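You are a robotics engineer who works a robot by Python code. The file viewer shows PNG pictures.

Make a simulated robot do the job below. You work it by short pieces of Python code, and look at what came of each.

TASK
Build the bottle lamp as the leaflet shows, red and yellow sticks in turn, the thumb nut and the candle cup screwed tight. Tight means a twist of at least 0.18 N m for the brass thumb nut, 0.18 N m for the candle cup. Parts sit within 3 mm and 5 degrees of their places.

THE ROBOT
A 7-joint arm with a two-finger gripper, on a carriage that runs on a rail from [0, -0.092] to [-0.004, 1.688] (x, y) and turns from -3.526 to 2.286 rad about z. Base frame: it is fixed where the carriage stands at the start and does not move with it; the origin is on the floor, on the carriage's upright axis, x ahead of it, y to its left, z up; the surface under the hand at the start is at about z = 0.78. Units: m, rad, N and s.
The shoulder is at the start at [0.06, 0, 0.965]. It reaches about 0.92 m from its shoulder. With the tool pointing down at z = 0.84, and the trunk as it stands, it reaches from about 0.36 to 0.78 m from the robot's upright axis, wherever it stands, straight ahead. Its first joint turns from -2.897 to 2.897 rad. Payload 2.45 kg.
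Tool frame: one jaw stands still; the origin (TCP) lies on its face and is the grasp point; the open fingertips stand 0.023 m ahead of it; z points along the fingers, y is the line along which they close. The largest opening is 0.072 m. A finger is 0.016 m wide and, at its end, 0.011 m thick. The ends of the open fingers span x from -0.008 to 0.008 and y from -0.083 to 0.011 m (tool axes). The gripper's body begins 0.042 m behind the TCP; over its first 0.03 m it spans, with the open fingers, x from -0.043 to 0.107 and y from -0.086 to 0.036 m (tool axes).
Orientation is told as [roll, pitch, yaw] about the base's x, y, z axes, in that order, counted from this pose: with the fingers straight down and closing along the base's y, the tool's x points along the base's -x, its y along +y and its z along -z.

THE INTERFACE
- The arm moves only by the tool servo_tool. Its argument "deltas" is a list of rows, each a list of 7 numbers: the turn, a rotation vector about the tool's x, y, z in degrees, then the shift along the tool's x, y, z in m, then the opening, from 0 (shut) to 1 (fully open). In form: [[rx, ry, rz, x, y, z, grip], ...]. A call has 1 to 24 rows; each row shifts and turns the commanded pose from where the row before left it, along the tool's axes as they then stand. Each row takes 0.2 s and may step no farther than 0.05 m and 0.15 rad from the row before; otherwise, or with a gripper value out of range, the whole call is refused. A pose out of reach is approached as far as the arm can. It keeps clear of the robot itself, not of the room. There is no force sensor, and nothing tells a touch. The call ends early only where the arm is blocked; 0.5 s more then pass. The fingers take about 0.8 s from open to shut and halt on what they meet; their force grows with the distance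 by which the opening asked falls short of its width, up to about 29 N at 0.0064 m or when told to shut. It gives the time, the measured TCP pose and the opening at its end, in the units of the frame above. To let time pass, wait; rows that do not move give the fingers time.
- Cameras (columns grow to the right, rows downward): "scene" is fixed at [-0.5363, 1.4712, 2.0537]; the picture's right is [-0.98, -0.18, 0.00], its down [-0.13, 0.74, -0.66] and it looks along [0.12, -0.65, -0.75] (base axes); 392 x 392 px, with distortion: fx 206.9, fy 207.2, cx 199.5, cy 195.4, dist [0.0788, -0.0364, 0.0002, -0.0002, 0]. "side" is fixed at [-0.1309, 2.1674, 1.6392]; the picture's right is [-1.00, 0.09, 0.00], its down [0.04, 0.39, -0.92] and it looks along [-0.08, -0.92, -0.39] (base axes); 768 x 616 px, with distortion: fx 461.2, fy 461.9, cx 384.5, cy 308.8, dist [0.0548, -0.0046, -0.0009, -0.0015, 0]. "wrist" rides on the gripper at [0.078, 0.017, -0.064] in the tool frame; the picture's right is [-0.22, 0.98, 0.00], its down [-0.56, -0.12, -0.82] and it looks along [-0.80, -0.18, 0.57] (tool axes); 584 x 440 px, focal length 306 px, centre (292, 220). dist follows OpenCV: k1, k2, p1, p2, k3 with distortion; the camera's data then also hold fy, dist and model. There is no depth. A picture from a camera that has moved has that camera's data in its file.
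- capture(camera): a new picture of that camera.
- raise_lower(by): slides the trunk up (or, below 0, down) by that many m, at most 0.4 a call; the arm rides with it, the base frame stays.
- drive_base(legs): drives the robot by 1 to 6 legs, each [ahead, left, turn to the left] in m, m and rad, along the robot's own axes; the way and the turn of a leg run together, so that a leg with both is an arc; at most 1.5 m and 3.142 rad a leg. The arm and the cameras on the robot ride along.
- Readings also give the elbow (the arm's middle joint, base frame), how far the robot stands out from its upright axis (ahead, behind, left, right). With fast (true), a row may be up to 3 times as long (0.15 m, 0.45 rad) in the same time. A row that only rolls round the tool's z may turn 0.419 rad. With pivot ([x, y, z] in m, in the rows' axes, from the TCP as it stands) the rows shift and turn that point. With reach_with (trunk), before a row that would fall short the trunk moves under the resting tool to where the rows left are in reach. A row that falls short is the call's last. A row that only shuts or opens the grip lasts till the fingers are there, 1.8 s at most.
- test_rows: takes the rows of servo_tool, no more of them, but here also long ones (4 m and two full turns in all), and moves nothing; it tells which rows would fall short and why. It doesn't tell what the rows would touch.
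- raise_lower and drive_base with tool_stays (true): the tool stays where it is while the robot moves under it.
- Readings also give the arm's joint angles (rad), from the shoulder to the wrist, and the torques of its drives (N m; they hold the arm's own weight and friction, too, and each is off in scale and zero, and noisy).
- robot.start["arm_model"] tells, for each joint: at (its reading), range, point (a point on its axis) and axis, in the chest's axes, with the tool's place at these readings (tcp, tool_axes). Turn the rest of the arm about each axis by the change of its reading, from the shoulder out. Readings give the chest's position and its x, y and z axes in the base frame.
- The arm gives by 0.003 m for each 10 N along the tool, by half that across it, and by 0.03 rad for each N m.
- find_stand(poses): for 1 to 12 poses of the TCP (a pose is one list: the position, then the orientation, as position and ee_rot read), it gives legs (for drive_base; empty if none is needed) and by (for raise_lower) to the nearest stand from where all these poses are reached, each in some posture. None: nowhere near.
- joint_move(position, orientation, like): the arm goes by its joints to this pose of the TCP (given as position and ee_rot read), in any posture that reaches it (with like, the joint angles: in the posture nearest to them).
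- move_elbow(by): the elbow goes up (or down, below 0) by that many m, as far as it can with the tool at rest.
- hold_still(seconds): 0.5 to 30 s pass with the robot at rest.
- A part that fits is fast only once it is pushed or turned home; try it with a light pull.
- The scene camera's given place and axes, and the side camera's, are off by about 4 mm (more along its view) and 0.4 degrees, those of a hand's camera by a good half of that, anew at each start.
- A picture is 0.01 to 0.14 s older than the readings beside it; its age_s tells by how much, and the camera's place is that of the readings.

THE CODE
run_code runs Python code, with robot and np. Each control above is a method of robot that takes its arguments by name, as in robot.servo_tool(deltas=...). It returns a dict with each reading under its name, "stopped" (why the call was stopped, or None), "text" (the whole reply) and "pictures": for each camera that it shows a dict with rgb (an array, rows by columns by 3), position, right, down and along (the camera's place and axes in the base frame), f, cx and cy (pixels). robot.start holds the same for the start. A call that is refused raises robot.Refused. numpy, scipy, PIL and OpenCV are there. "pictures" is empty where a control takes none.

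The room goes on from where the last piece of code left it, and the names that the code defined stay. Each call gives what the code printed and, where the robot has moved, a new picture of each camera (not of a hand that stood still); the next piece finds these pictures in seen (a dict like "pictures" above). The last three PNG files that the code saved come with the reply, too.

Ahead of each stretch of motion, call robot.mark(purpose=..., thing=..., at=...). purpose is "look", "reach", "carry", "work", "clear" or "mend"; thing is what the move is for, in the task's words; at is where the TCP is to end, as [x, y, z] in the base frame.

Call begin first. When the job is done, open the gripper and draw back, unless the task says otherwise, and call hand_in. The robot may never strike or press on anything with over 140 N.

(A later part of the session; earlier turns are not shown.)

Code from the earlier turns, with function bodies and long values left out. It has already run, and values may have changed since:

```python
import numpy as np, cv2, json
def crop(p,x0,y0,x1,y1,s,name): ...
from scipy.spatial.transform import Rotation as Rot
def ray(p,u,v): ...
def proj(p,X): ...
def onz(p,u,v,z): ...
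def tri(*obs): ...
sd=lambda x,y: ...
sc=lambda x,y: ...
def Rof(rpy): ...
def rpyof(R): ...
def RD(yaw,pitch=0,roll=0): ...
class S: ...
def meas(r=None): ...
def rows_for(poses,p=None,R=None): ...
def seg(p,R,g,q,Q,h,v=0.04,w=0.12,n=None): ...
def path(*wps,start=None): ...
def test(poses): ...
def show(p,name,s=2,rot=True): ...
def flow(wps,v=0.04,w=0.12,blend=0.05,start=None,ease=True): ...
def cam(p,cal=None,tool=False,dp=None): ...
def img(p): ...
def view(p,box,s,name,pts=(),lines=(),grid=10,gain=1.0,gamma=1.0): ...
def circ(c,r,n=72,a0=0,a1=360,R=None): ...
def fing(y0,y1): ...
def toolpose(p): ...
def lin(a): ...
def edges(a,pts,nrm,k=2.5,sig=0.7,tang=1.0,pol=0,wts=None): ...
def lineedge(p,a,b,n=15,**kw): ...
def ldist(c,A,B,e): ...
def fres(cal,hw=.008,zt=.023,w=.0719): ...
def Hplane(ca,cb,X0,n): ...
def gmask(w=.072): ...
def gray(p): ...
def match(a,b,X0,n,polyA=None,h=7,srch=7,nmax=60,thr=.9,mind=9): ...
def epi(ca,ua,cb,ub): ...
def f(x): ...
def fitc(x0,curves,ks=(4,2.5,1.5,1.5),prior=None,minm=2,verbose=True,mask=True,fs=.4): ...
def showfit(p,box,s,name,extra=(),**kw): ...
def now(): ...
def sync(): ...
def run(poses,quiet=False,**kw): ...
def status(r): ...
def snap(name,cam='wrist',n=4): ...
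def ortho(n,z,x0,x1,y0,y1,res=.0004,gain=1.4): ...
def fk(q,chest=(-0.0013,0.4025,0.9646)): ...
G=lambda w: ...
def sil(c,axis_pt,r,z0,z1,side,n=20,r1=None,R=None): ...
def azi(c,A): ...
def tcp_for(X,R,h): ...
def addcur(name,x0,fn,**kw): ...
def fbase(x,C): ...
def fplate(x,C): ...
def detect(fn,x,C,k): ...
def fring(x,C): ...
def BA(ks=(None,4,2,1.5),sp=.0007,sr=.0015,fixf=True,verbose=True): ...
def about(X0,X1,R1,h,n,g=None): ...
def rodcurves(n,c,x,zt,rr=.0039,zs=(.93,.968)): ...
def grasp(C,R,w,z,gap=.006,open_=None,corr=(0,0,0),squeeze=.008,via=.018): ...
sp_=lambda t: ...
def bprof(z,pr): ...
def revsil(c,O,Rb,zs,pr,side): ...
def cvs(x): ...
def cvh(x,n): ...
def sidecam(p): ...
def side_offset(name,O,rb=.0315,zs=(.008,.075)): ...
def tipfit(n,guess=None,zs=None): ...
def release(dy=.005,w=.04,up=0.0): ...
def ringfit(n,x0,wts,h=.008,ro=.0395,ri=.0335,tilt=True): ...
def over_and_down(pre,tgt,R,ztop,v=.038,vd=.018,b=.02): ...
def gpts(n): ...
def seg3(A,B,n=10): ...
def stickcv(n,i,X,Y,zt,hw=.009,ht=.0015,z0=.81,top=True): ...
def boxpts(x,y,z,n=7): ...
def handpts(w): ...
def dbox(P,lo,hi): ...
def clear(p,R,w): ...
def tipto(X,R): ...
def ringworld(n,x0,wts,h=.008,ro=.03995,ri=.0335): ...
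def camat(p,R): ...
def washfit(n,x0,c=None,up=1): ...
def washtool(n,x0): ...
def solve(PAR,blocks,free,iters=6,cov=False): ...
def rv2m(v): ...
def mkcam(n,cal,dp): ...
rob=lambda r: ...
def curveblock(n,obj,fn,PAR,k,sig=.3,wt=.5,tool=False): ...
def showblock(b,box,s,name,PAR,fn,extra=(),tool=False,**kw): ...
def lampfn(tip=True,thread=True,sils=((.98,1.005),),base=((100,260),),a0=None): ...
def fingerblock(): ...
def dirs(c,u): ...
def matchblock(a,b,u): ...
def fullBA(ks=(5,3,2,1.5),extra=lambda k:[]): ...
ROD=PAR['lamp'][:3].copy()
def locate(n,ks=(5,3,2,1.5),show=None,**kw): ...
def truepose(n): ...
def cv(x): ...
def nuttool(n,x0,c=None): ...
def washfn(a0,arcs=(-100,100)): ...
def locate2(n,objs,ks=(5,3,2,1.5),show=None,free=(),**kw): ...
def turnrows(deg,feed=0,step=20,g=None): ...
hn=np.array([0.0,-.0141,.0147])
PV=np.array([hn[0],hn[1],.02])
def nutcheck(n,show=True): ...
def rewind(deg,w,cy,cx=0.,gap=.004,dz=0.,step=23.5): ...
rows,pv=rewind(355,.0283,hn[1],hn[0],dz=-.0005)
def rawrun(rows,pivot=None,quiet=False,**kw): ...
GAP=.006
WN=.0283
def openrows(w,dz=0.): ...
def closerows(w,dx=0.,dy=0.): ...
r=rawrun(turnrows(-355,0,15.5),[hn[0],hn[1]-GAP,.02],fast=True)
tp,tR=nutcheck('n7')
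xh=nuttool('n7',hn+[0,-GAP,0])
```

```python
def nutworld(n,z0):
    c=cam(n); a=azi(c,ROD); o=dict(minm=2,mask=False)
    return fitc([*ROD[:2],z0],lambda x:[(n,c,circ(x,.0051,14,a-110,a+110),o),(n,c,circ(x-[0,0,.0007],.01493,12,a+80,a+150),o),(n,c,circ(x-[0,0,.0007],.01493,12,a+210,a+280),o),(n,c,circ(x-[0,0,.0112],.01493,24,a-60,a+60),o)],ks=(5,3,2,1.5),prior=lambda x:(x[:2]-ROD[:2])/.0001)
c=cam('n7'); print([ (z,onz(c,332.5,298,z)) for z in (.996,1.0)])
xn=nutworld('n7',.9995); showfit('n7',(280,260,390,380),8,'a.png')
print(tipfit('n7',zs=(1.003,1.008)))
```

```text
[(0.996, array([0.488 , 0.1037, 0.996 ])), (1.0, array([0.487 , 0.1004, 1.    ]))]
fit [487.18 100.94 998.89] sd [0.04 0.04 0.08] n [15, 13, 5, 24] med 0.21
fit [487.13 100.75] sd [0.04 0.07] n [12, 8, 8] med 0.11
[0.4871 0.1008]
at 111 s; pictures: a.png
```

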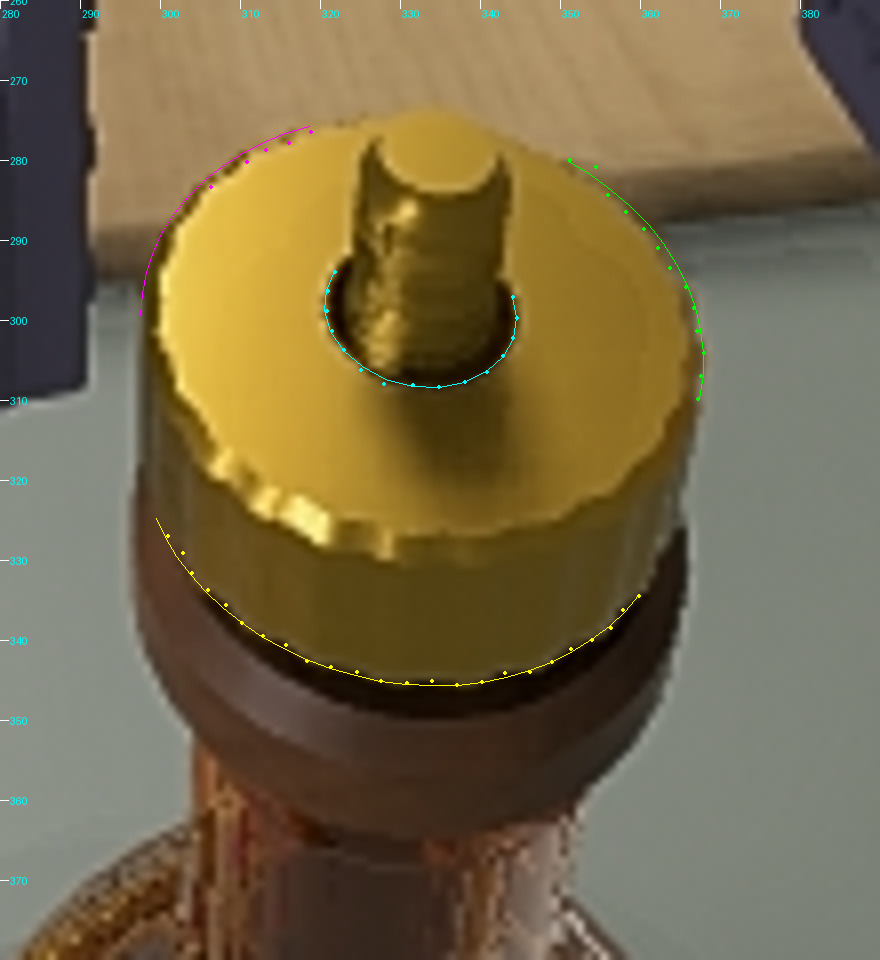

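```python
robot.mark(purpose='work',thing='brass thumb nut',at=(S.p-[0,0,.019]).tolist())
g=S.g
rows=[[0,0,0,-.0005,0,.007,g],[0,0,0,-.0005,0,.008,g],[0,0,0,-.0003,0,.0036,g]]+closerows(WN,0,.001)
r=rawrun(rows)
p=snap('n8'); tp,tR=locate2('n8',[],thread=False,sils=((1.001,1.008),),base=((100,135),(220,255)),show=((230,180,400,440),4,'a.png'))
print('rod in tool',tR.T@(ROD-tp)); xn=nutworld('n8',.999)
```

```text
t 113.0 stop None p [0.4743 0.1013 1.014 ] rpy [ 0.15  0.17 95.23] w 0.0287 | err [2.4 2.2 2.6] [-0.19  0.14  0.23] | vs accumulated [2.4 2.2 2.6] [-0.19  0.14  0.23]
   q [0.454, 0.456, -0.255, 1.616, -0.236, 1.278, -2.756] tau [2.31, -20.44, -1.78, -7.21, -0.39, -0.18, -0.02] chest z 0.9652
dp [-0.95 -1.28 -0.53 -0.12 -0.09 -0.01] sd [0.1  0.31 0.26] cost 12.0 [[11, 7, 7, 5, 7]] []
rod in tool [ 0.0004 -0.0137  0.0024]
fit [487.29 101.93 997.74] sd [0.06 0.16 0.2 ] n [15, 8, 7, 25] med 0.24
at 113 s; pictures: scene, wrist, side, a.png
```

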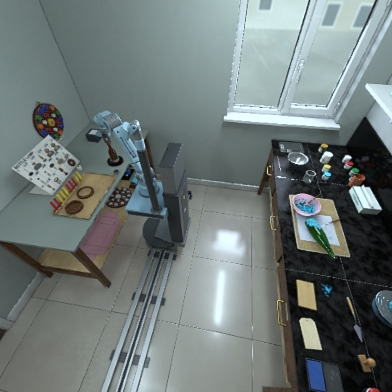

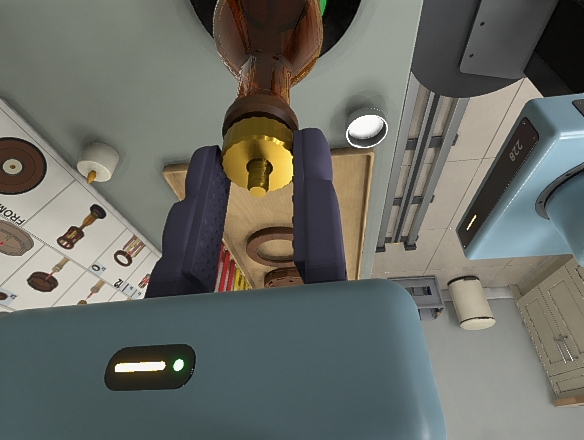

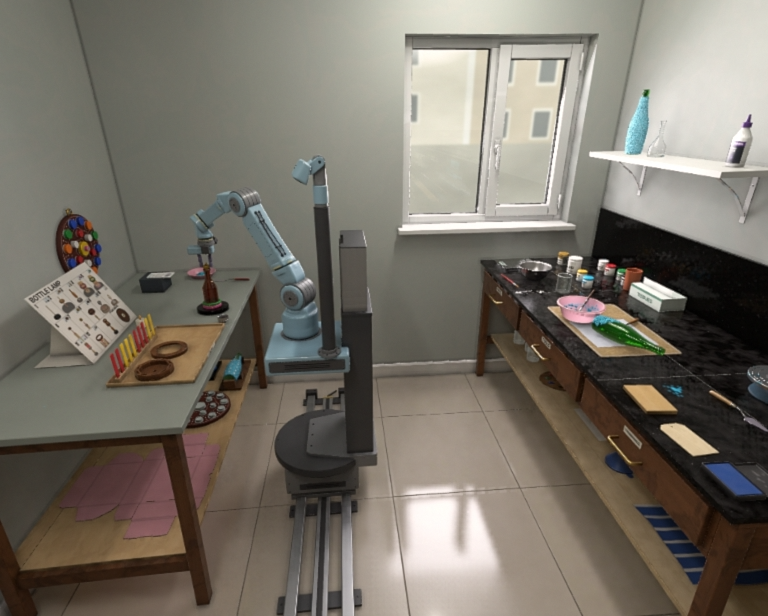

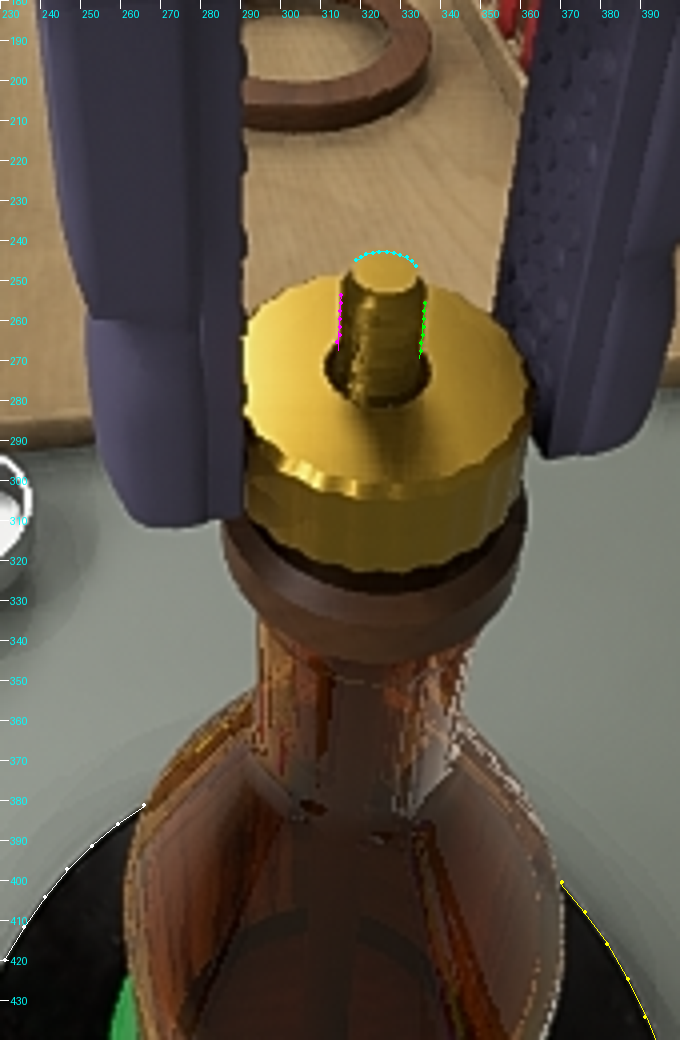

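```python
def protr(n,show=True):
    c=cam(n,tool=True); a=azi(c,hn); o=dict(minm=2,mask=False)
    def cv(x):
        T=x[:3]; return [(n,c,circ(T,.0051,14,a-100,a+100),o),(n,c,circ(T+[0,0,.0112],.01493,24,a-55,a+55),o),(n,c,circ(T-[0,0,x[3]],.0029,10,a+115,a+245),dict(mask=False,tang=.5)),
          (n,c,circ(T+[0,0,.012+x[4]+.0078],.01595,20,a-60,a+60),o)]
    x=fitc([*hn,protr.l[0],protr.l[1]],cv,ks=(4,2.5,1.5),prior=lambda x:(x[2]-hn[2])/.0003,verbose=False); protr.l=x[3:]
    print('nut in tool',(x[:3]*1000).round(1),'tip out %.2f mm, gap to washer %.2f mm'%(x[3]*1000,x[4]*1000))
    if show: showfit(n,(260,210,400,360),6,'a.png')
protr.l=[.012,.0037]; protr('n8',False)
PV=np.array([0,-.0141,.02])
r=rawrun([[0,0,0,0,0,.001,S.g]]+turnrows(180,.001,8.4),PV)
p=snap('n9'); protr('n9')
```

```text
nut in tool [  0.  -13.9  14.7] tip out 12.04 mm, gap to washer 4.15 mm
t 118.1 stop None p [0.5008 0.1023 1.0129] rpy [ -0.02   0.15 -84.77] w 0.0281 | err [0.8 0.8 3.5] [0.14 0.03 0.23] | vs accumulated [0.8 0.8 3.5] [0.14 0.03 0.23]
   q [-0.04, 0.728, -1.086, 1.532, 0.213, 1.532, -0.101] tau [1.71, -20.64, -6.46, -5.17, -0.85, -0.04, 0.02] chest z 0.9653
nut in tool [ -0.  -13.8  14.7] tip out 12.66 mm, gap to washer 5.87 mm
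at 118 s; pictures: scene, wrist, side, a.png
```

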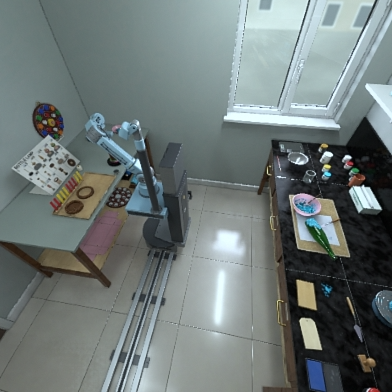

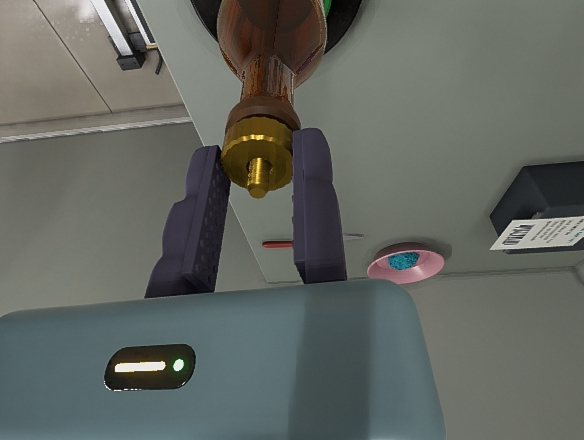

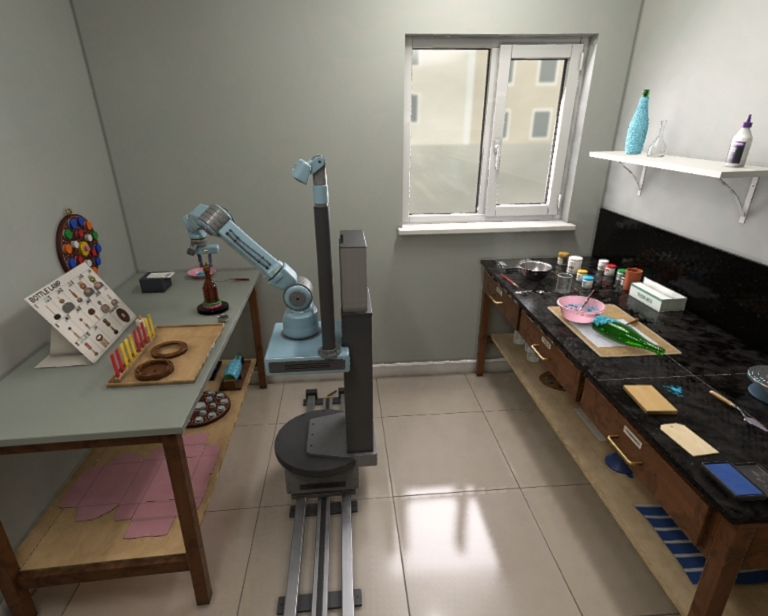

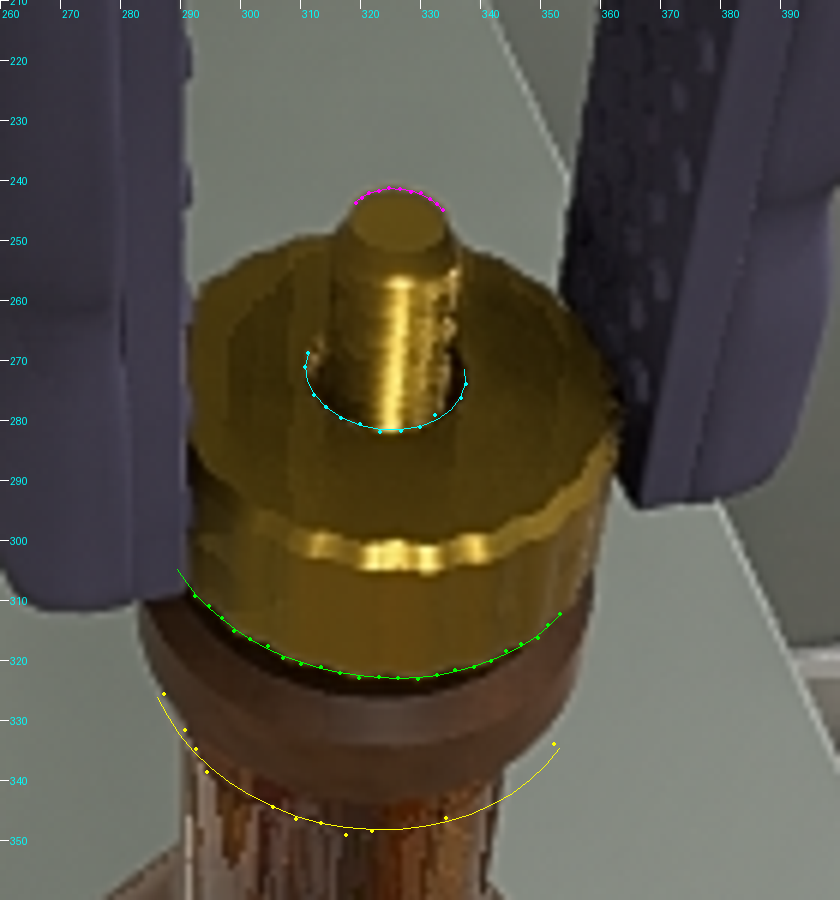

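```python
r=rawrun(turnrows(175,.0004,8.4),PV)
p=snap('n10'); protr.l=[.0133,.003]; protr('n10',False)
r=rawrun(openrows(WN,-.0003),quiet=True)
r=rawrun(turnrows(-355,0,15.5),[0,-.0141-GAP,.02],fast=True)
p=snap('n11'); tp,tR=locate2('n11',[],thread=False,sils=((1.001,1.008),),base=((100,135),(220,255)),show=((230,180,400,440),4,'a.png'))
print('rod in tool',tR.T@(ROD-tp)); xn=nutworld('n11',.9975)
```

```text
t 122.8 stop None p [0.4732 0.0992 1.0116] rpy [  0.02  -0.18 100.31] w 0.0281 | err [1.2 1.3 2.6] [0.18 0.05 0.31] | vs accumulated [1.2 1.3 2.6] [0.18 0.05 0.31]
   q [-0.101, 1.281, -1.88, 1.614, 0.375, 2.36, 2.049] tau [3.1, -23.06, -8.84, -1.04, -0.37, -0.25, -0.08] chest z 0.9653
nut in tool [  0.  -13.9  14.7] tip out 13.35 mm, gap to washer 3.08 mm
t 129.4 stop None p [0.4657 0.0983 1.0138] rpy [ 0.32 -0.14 94.96] w 0.0413 | err [-0.1 -0.3  4.5] [ 0.11  0.33 -0.04] | vs accumulated [-0.1 -0.3  4.5] [ 0.11  0.33 -0.04]
   q [0.464, 0.447, -0.253, 1.634, -0.234, 1.274, -2.763] tau [1.16, -19.12, -0.29, -7.46, 0.1, 0.06, 0.01] chest z 0.9648
dp [-0.11 -0.27 -0.31 -0.02 -0.18 -0.  ] sd [0.13 0.31 0.26] cost 5.1 [[11, 8, 8, 4, 6]] []
rod in tool [-0.001  -0.0216  0.0023]
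fit [487.03 100.91 997.41] sd [0.03 0.03 0.05] n [15, 10, 9, 25] med 0.17
at 129 s; pictures: scene, wrist, side, a.png
```

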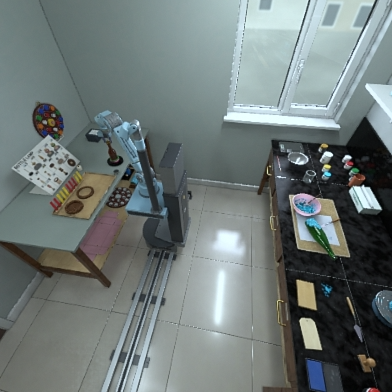

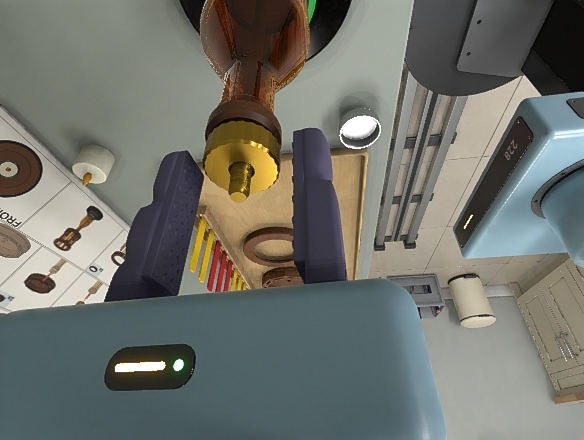

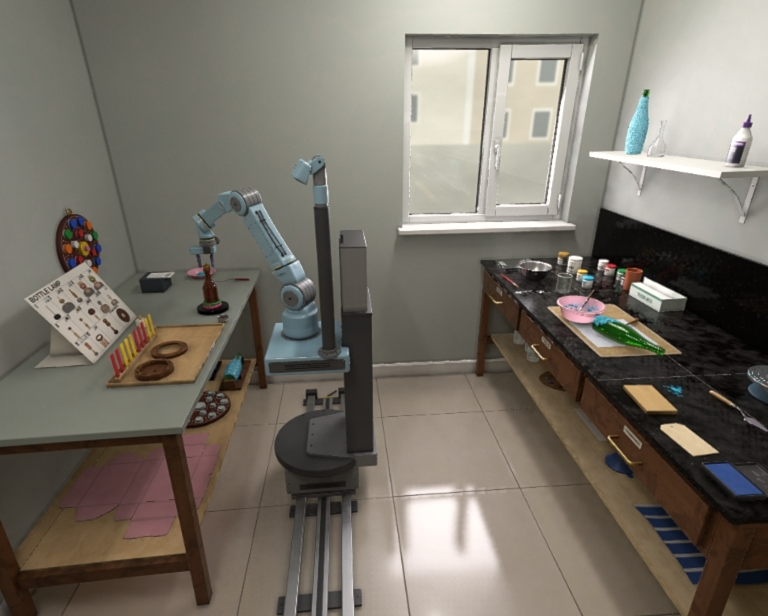

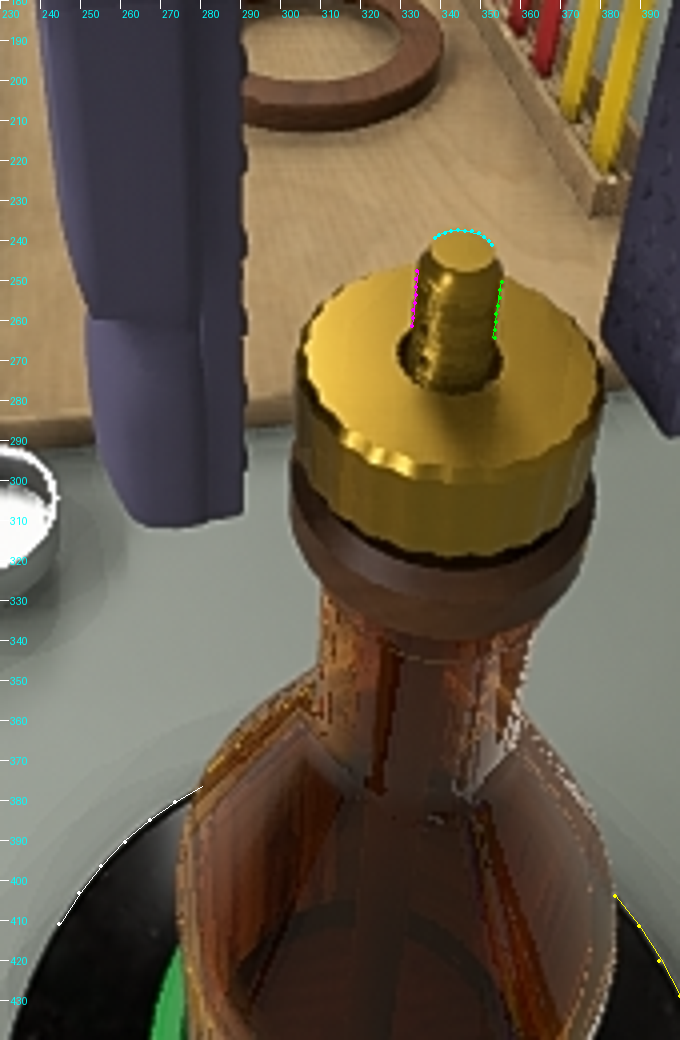

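```python
rows=closerows(WN,-.0003,-.0006); rows[0][5]=.0003
r=rawrun(rows+turnrows(355,.0012,8.4),PV)
p=snap('n12'); protr.l=[.0146,.0015]; protr('n12',True)
```

```text
t 140.1 stop None p [0.4726 0.0984 1.0132] rpy [ 0.51  0.39 99.46] w 0.041 | err [0.1 0.2 5.4] [-0.47  0.44 -0.54] | vs accumulated [0.1 0.2 5.4] [-0.47  0.44 -0.54]
   q [-0.106, 1.281, -1.883, 1.614, 0.375, 2.346, 2.073] tau [-0.47, -22.32, -8.18, -2.55, 0.53, 0.61, 0.03] chest z 0.9646
nut in tool [  0.7 -15.   14.7] tip out 13.31 mm, gap to washer 2.36 mm
at 140 s; pictures: scene, wrist, side, a.png
```

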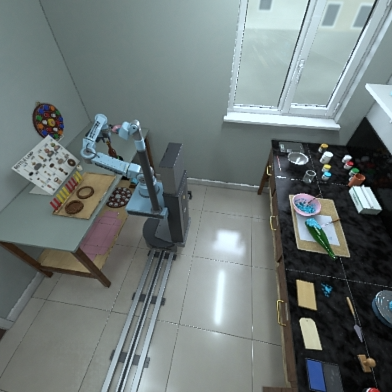

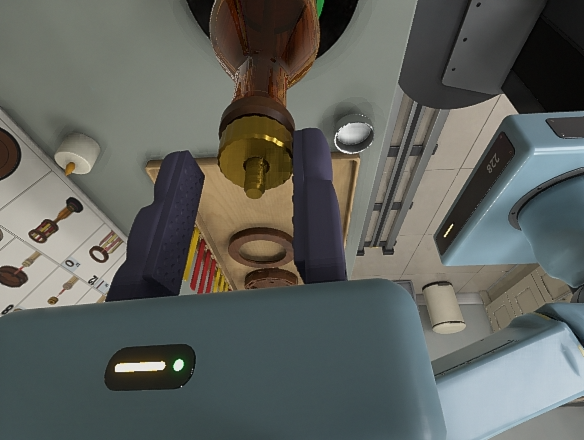

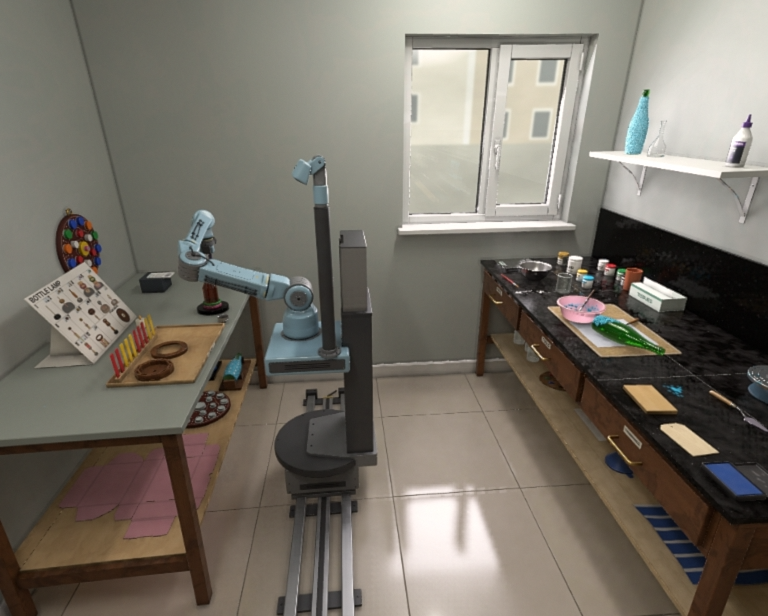

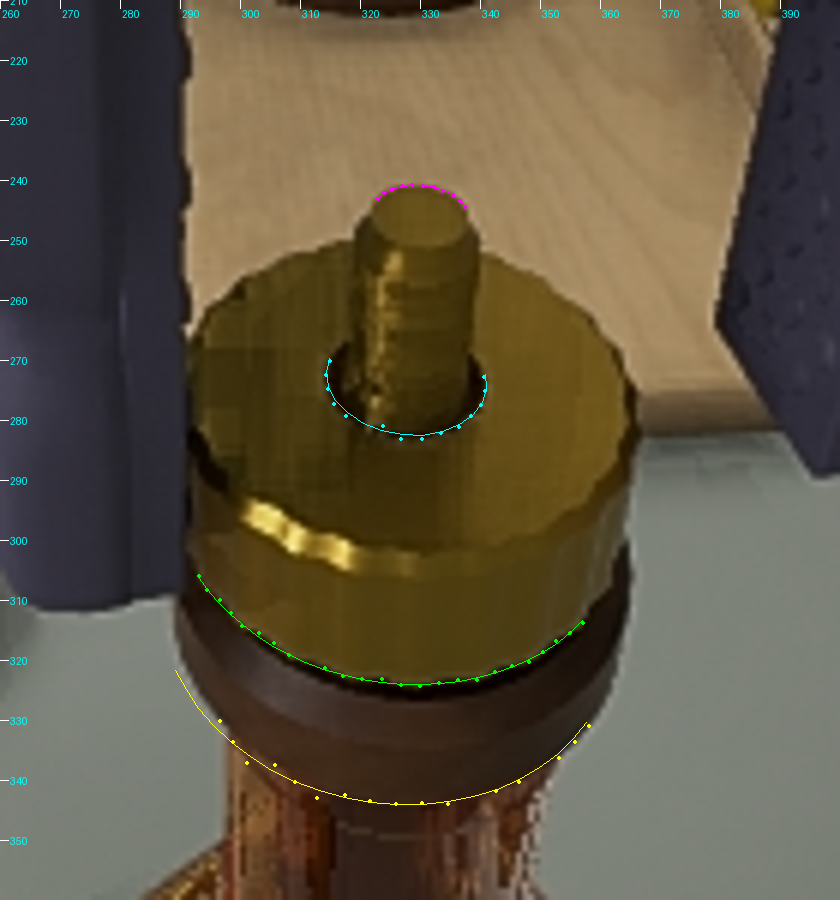

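```python
robot.mark(purpose='mend',thing='brass thumb nut',at=(S.p).tolist())
r=rawrun([[0,0,0,0,GAP-.001,0,S.g]],quiet=True)
r=rawrun(turnrows(-355,0,15.5),[0,-.0141-GAP+.001,.02],fast=True)
p=snap('n13'); tp,tR=locate2('n13',[],thread=False,sils=((1.001,1.008),),base=((100,135),(220,255)),show=((230,180,400,440),4,'a.png'))
print('rod in tool',tR.T@(ROD-tp)); xn=nutworld('n13',.9975); print('cmd pivot',S.p+S.R@[0,-.0141-GAP+.001,.02])
```

```text
t 146.0 stop None p [0.4681 0.0998 1.0131] rpy [ 0.37  0.29 94.65] w 0.041 | err [0.7 0.8 5.3] [-0.32  0.34 -0.35] | vs accumulated [0.7 0.8 5.3] [-0.32  0.34 -0.35]
   q [0.457, 0.445, -0.253, 1.634, -0.236, 1.267, -2.745] tau [1.61, -19.14, -0.59, -7.78, -0.04, 0.05, -0.06] chest z 0.9646
dp [-0.44  0.54  0.06 -0.08 -0.26  0.01] sd [0.12 0.31 0.27] cost 7.3 [[11, 8, 8, 5, 7]] []
rod in tool [ 0.0009 -0.0193  0.002 ]
fit [487.03 100.94 997.07] sd [0.03 0.04 0.07] n [15, 11, 8, 25] med 0.24
cmd pivot [0.4865 0.1007 0.9878]
at 146 s; pictures: scene, wrist, side, a.png
```

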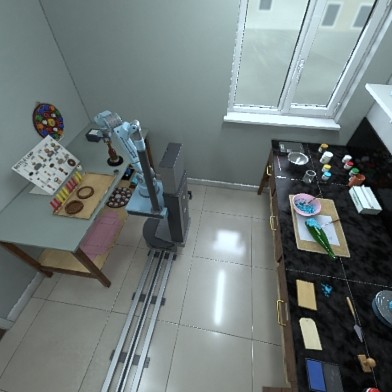

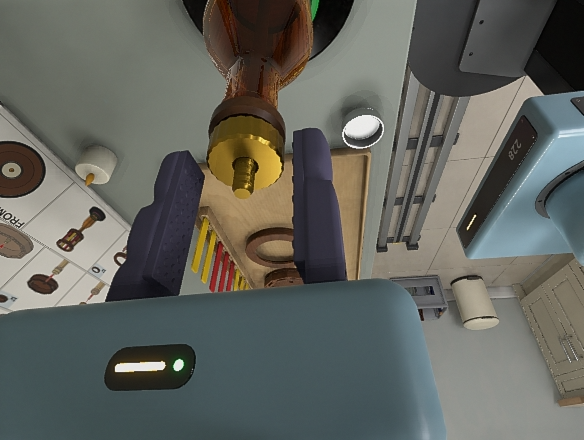

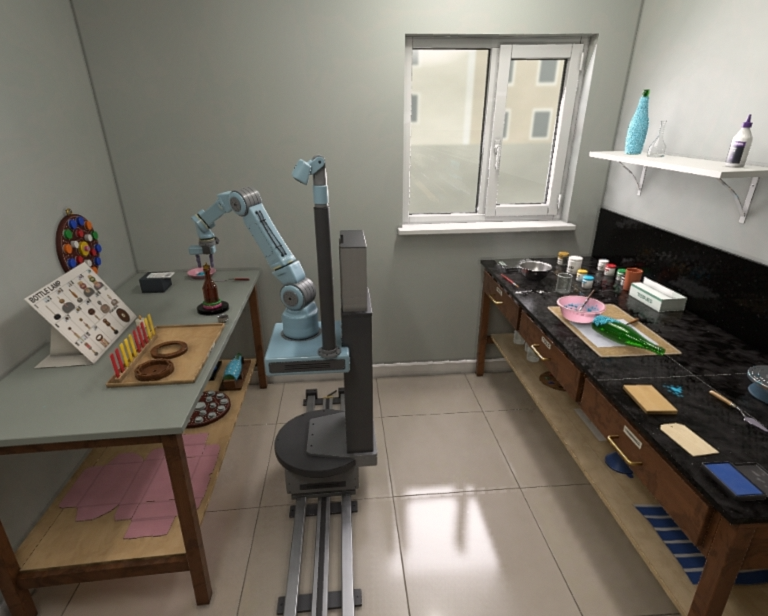

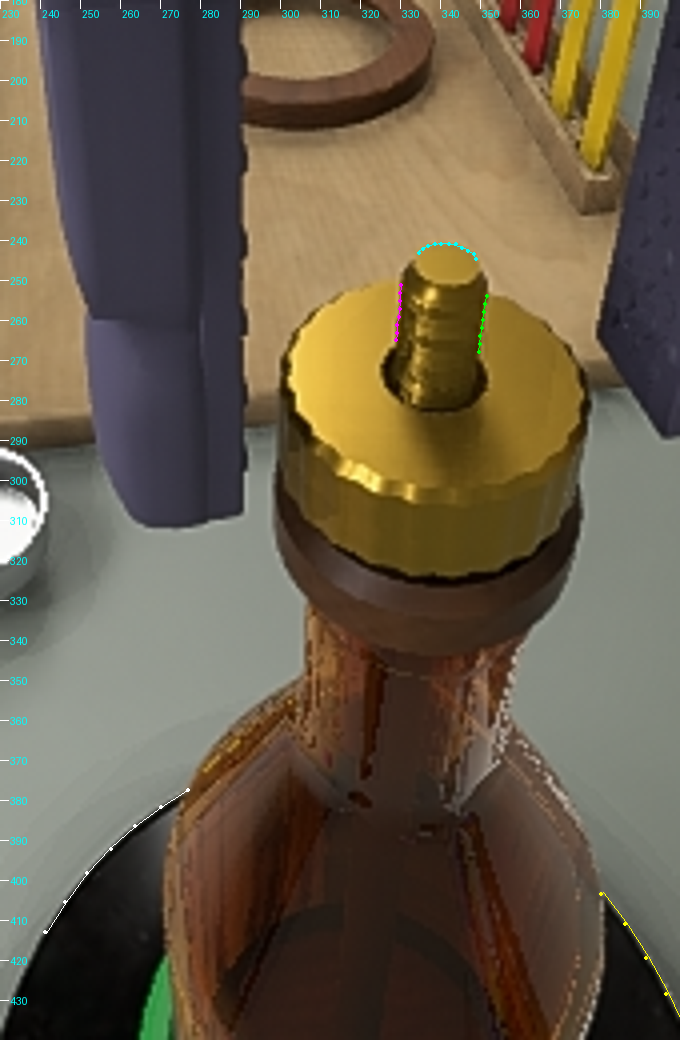

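```python
def resync(n): S.p,S.R=truepose(n); S.cp,S.cR=S.p.copy(),S.R.copy()
def gripnut(ztop,w=WN,yaw=95,h=.0147,cy=-.0141):
    R=RD(yaw); q=tcp_for([*ROD[:2],ztop],R,np.array([0,cy,h]))
    ps=path(dict(p=q+R@[0,.0004,0],R=R,g=G(w+.004),n=2),dict(p=q,g=G(w-.009),n=1),dict(n=1)); return run(ps,quiet=True)
robot.mark(purpose='work',thing='brass thumb nut',at=(S.p).tolist())
resync('n13'); gripnut(.9971)
r=rawrun(turnrows(355,.0013,8.4),PV)
p=snap('n14'); protr.l=[.0149,.001]; protr('n14',True)
```

```text
t 157.0 stop None p [0.473  0.0989 1.0126] rpy [-0.41 -0.04 99.8 ] w 0.0299 | err [-0.1  0.4  2.1] [ 0.11 -0.39 -0.2 ] | vs accumulated [-0.1  0.4  2.1] [ 0.11 -0.39 -0.2 ]
   q [-0.105, 1.274, -1.873, 1.618, 0.386, 2.34, 2.068] tau [-0.11, -22.58, -9.07, -2.57, 0.13, 0.51, 0.0] chest z 0.9638
nut in tool [ -0.3 -14.7  14.7] tip out 14.87 mm, gap to washer 1.35 mm
at 157 s; pictures: scene, wrist, side, a.png
```

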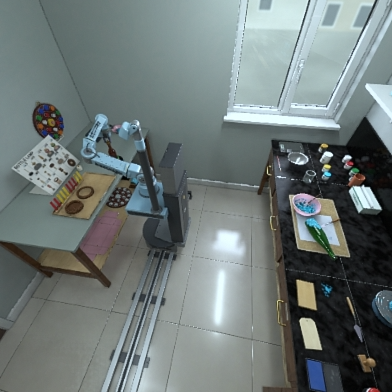

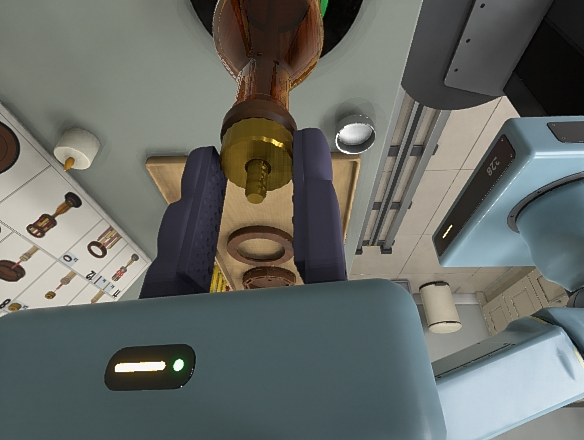

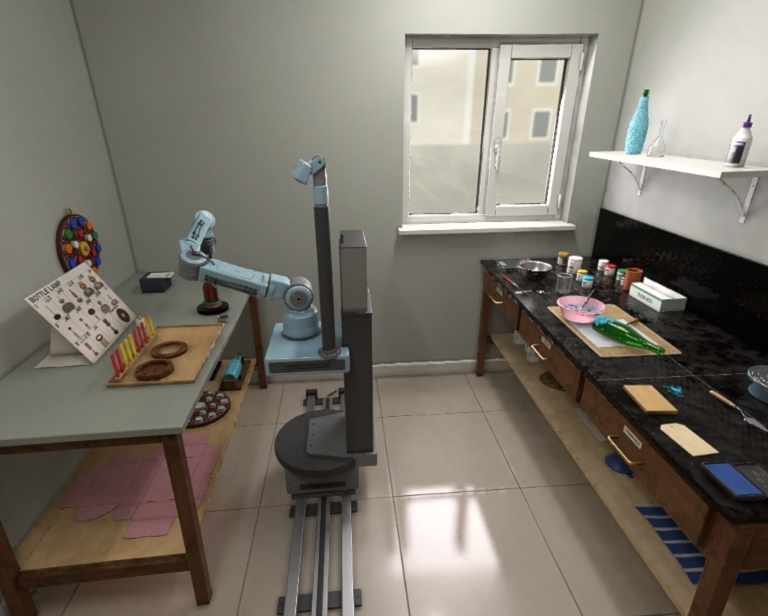

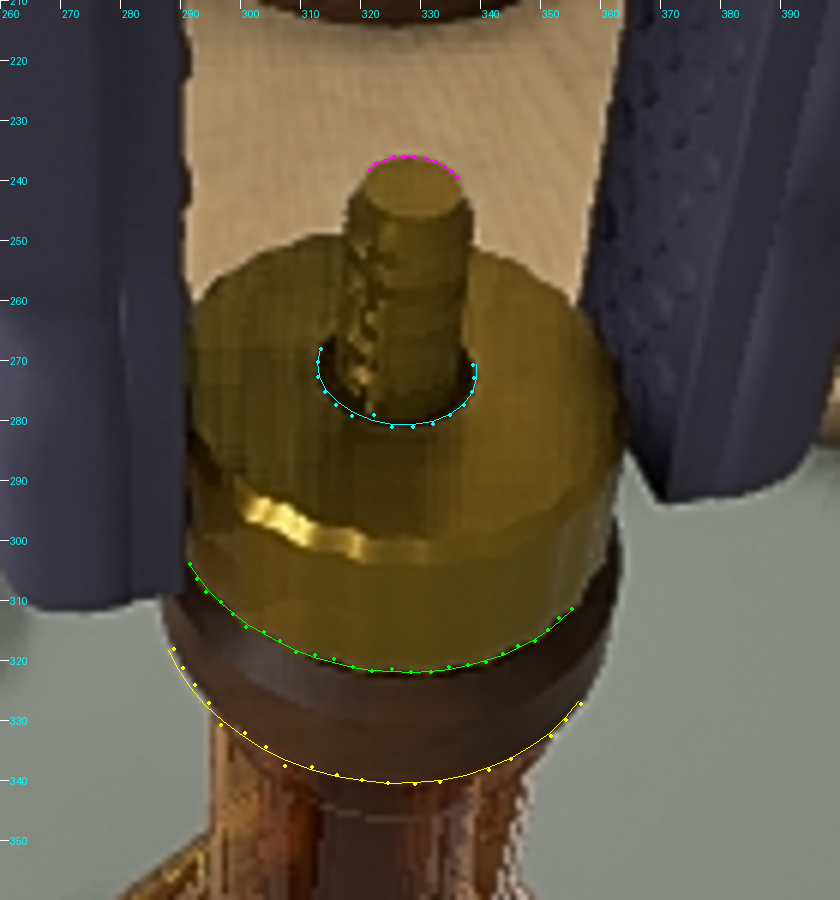

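```python
r=rawrun(openrows(.029,0),quiet=True)
r=rawrun(turnrows(-355,0,15.5),[0,-.0141-GAP,.02],fast=True)
p=snap('n15'); tp,tR=locate2('n15',[],thread=False,sils=((1.001,1.008),),base=((100,135),(220,255)))
print('rod in tool',tR.T@(ROD-tp)); xn=nutworld('n15',.996)
resync('n15'); gripnut(xn[2],w=.029,cy=-.0143)
PV=np.array([0,-.0143,.02])
r=rawrun(turnrows(185,.0007,8.4),PV)
p=snap('n16'); protr.l=[.0155,.0007]; protr('n16',True)
```

```text
t 163.5 stop None p [0.4668 0.0992 1.0118] rpy [-0.24 -0.18 94.96] w 0.0424 | err [-0.1  0.   1.3] [ 0.2  -0.22 -0.04] | vs accumulated [-0.1  0.   1.3] [ 0.2  -0.22 -0.04]
   q [0.489, 0.445, -0.22, 1.637, -0.236, 1.26, -2.749] tau [0.77, -20.52, -0.79, -7.01, 0.05, -0.08, -0.05] chest z 0.9646
dp [ 0.17 -0.33 -0.23  0.11  0.12 -0.01] sd [0.12 0.31 0.26] cost 4.0 [[11, 8, 8, 4, 7]] []
rod in tool [-0.0003 -0.0201  0.0006]
fit [487.23 101.48 995.23] sd [0.08 0.16 0.2 ] n [15, 10, 10, 25] med 0.24
t 170.1 stop None p [0.5014 0.0995 1.0095] rpy [  0.18   0.14 -90.34] w 0.0279 | err [ 0.1 -1.4  0.3] [ 0.14 -0.18 -0.34] | vs accumulated [ 0.1 -1.4  0.3] [ 0.14 -0.18 -0.34]
   q [-0.047, 0.747, -1.11, 1.536, 0.241, 1.536, -0.026] tau [2.23, -19.83, -7.32, -5.62, -0.66, -0.32, 0.01] chest z 0.9657
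nut in tool [ -1.1 -14.   14.7] tip out 15.90 mm, gap to washer 3.66 mm
at 170 s; pictures: scene, wrist, side, a.png
```

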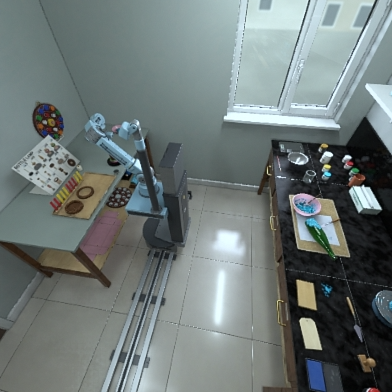

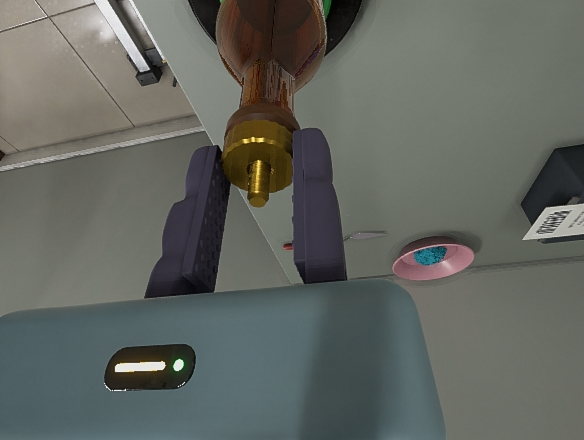

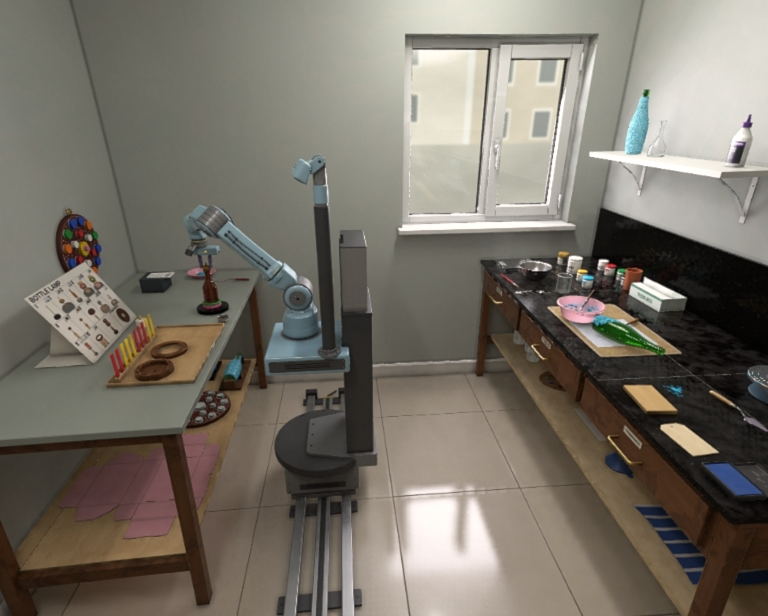

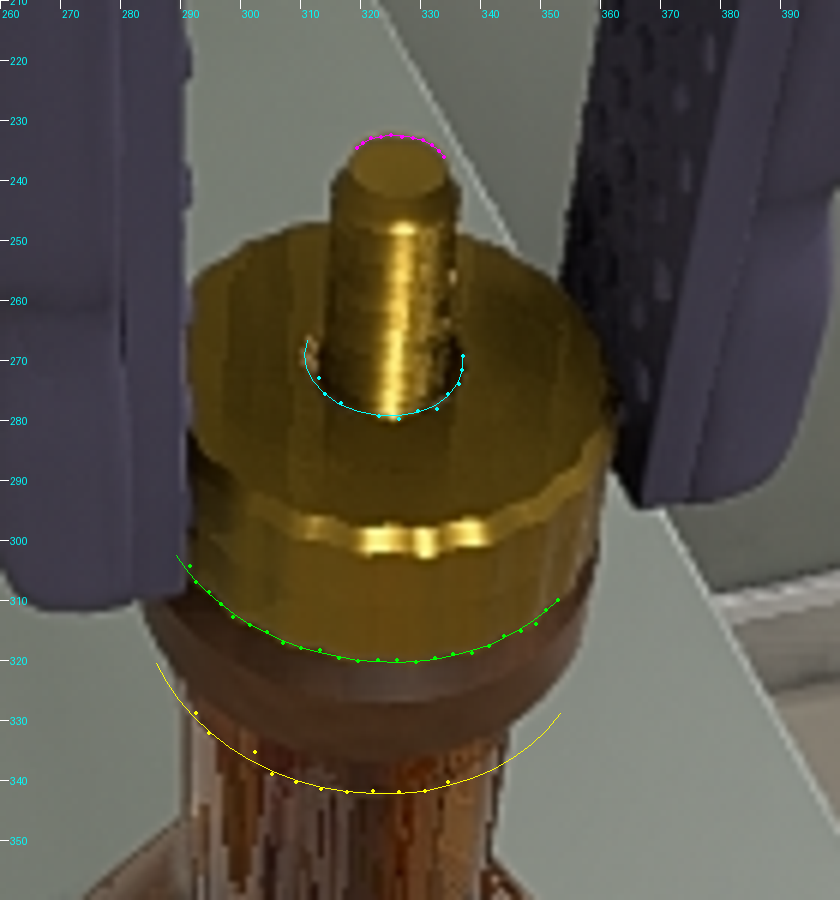

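```python
import inspect
robot.mark(purpose="work",thing="brass thumb nut",at=[0.501,0.1,1.009])
print(S.last['joint torques'],S.last["joints allow a turn about the tool's z of"])
r=rawrun(turnrows(25,0,8.4),PV)
```

```text
[2.23, -19.83, -7.32, -5.62, -0.66, -0.32, 0.01] [4.189, -3.665]
t 171.4 stop None p [0.4995 0.0961 1.0095] rpy [   0.12    0.19 -115.42] w 0.0279 | err [-0.4  1.3  0.3] [ 0.12 -0.19 -0.42] | vs accumulated [-0.4  1.3  0.3] [ 0.12 -0.19 -0.42]
   q [-0.072, 0.817, -1.223, 1.525, 0.298, 1.614, 0.305] tau [2.71, -20.51, -7.39, -5.88, -0.52, -0.33, 0.05] chest z 0.9657
at 171 s; pictures: scene, wrist, side
```

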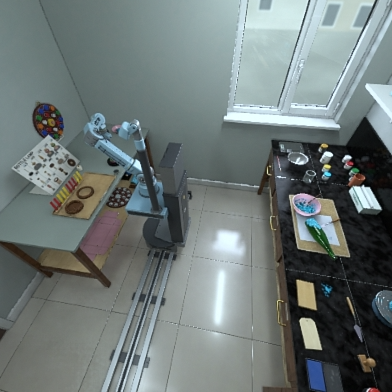

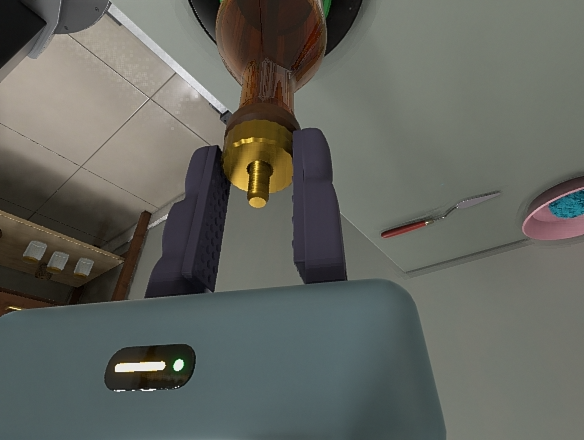

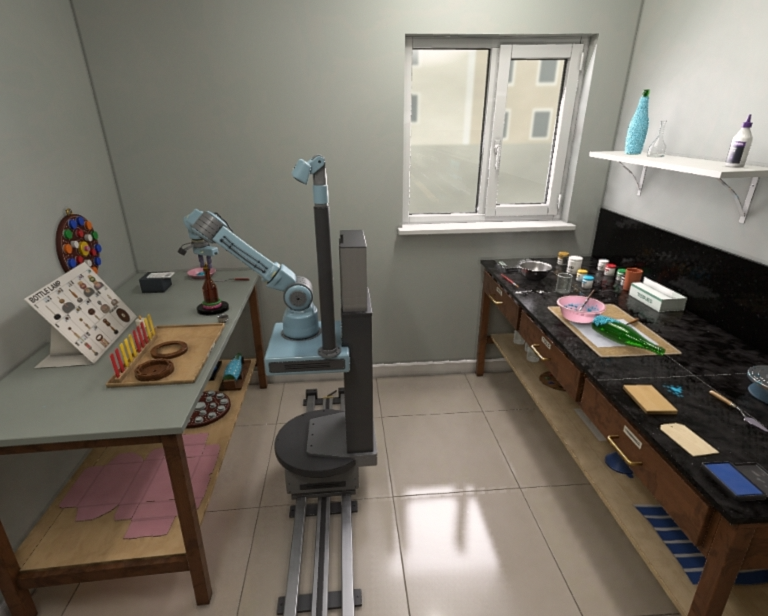

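```python
snap('n20')
for i in range(3):
    r=rawrun(turnrows(25,0,8.4),PV)
    if abs(r['joint torques'][6])>0.14 or r['stopped']: break
snap('n21')
print(protr('n21'))
```

```text
t 172.6 stop None p [0.4951 0.0879 1.0106] rpy [   0.15    0.18 -139.94] w 0.0279 | err [-1.1 -2.1  1.4] [ 0.   -0.23  0.06] | vs accumulated [-1.1 -2.1  1.4] [ 0.   -0.23  0.06]
   q [-0.089, 0.895, -1.354, 1.527, 0.356, 1.717, 0.604] tau [0.97, -22.64, -7.37, -5.18, 0.03, 0.49, 0.2] chest z 0.9644
nut in tool [ -1.1 -14.   14.7] tip out 16.19 mm, gap to washer 4.32 mm
None
at 173 s; pictures: scene, wrist, side, a.png
```

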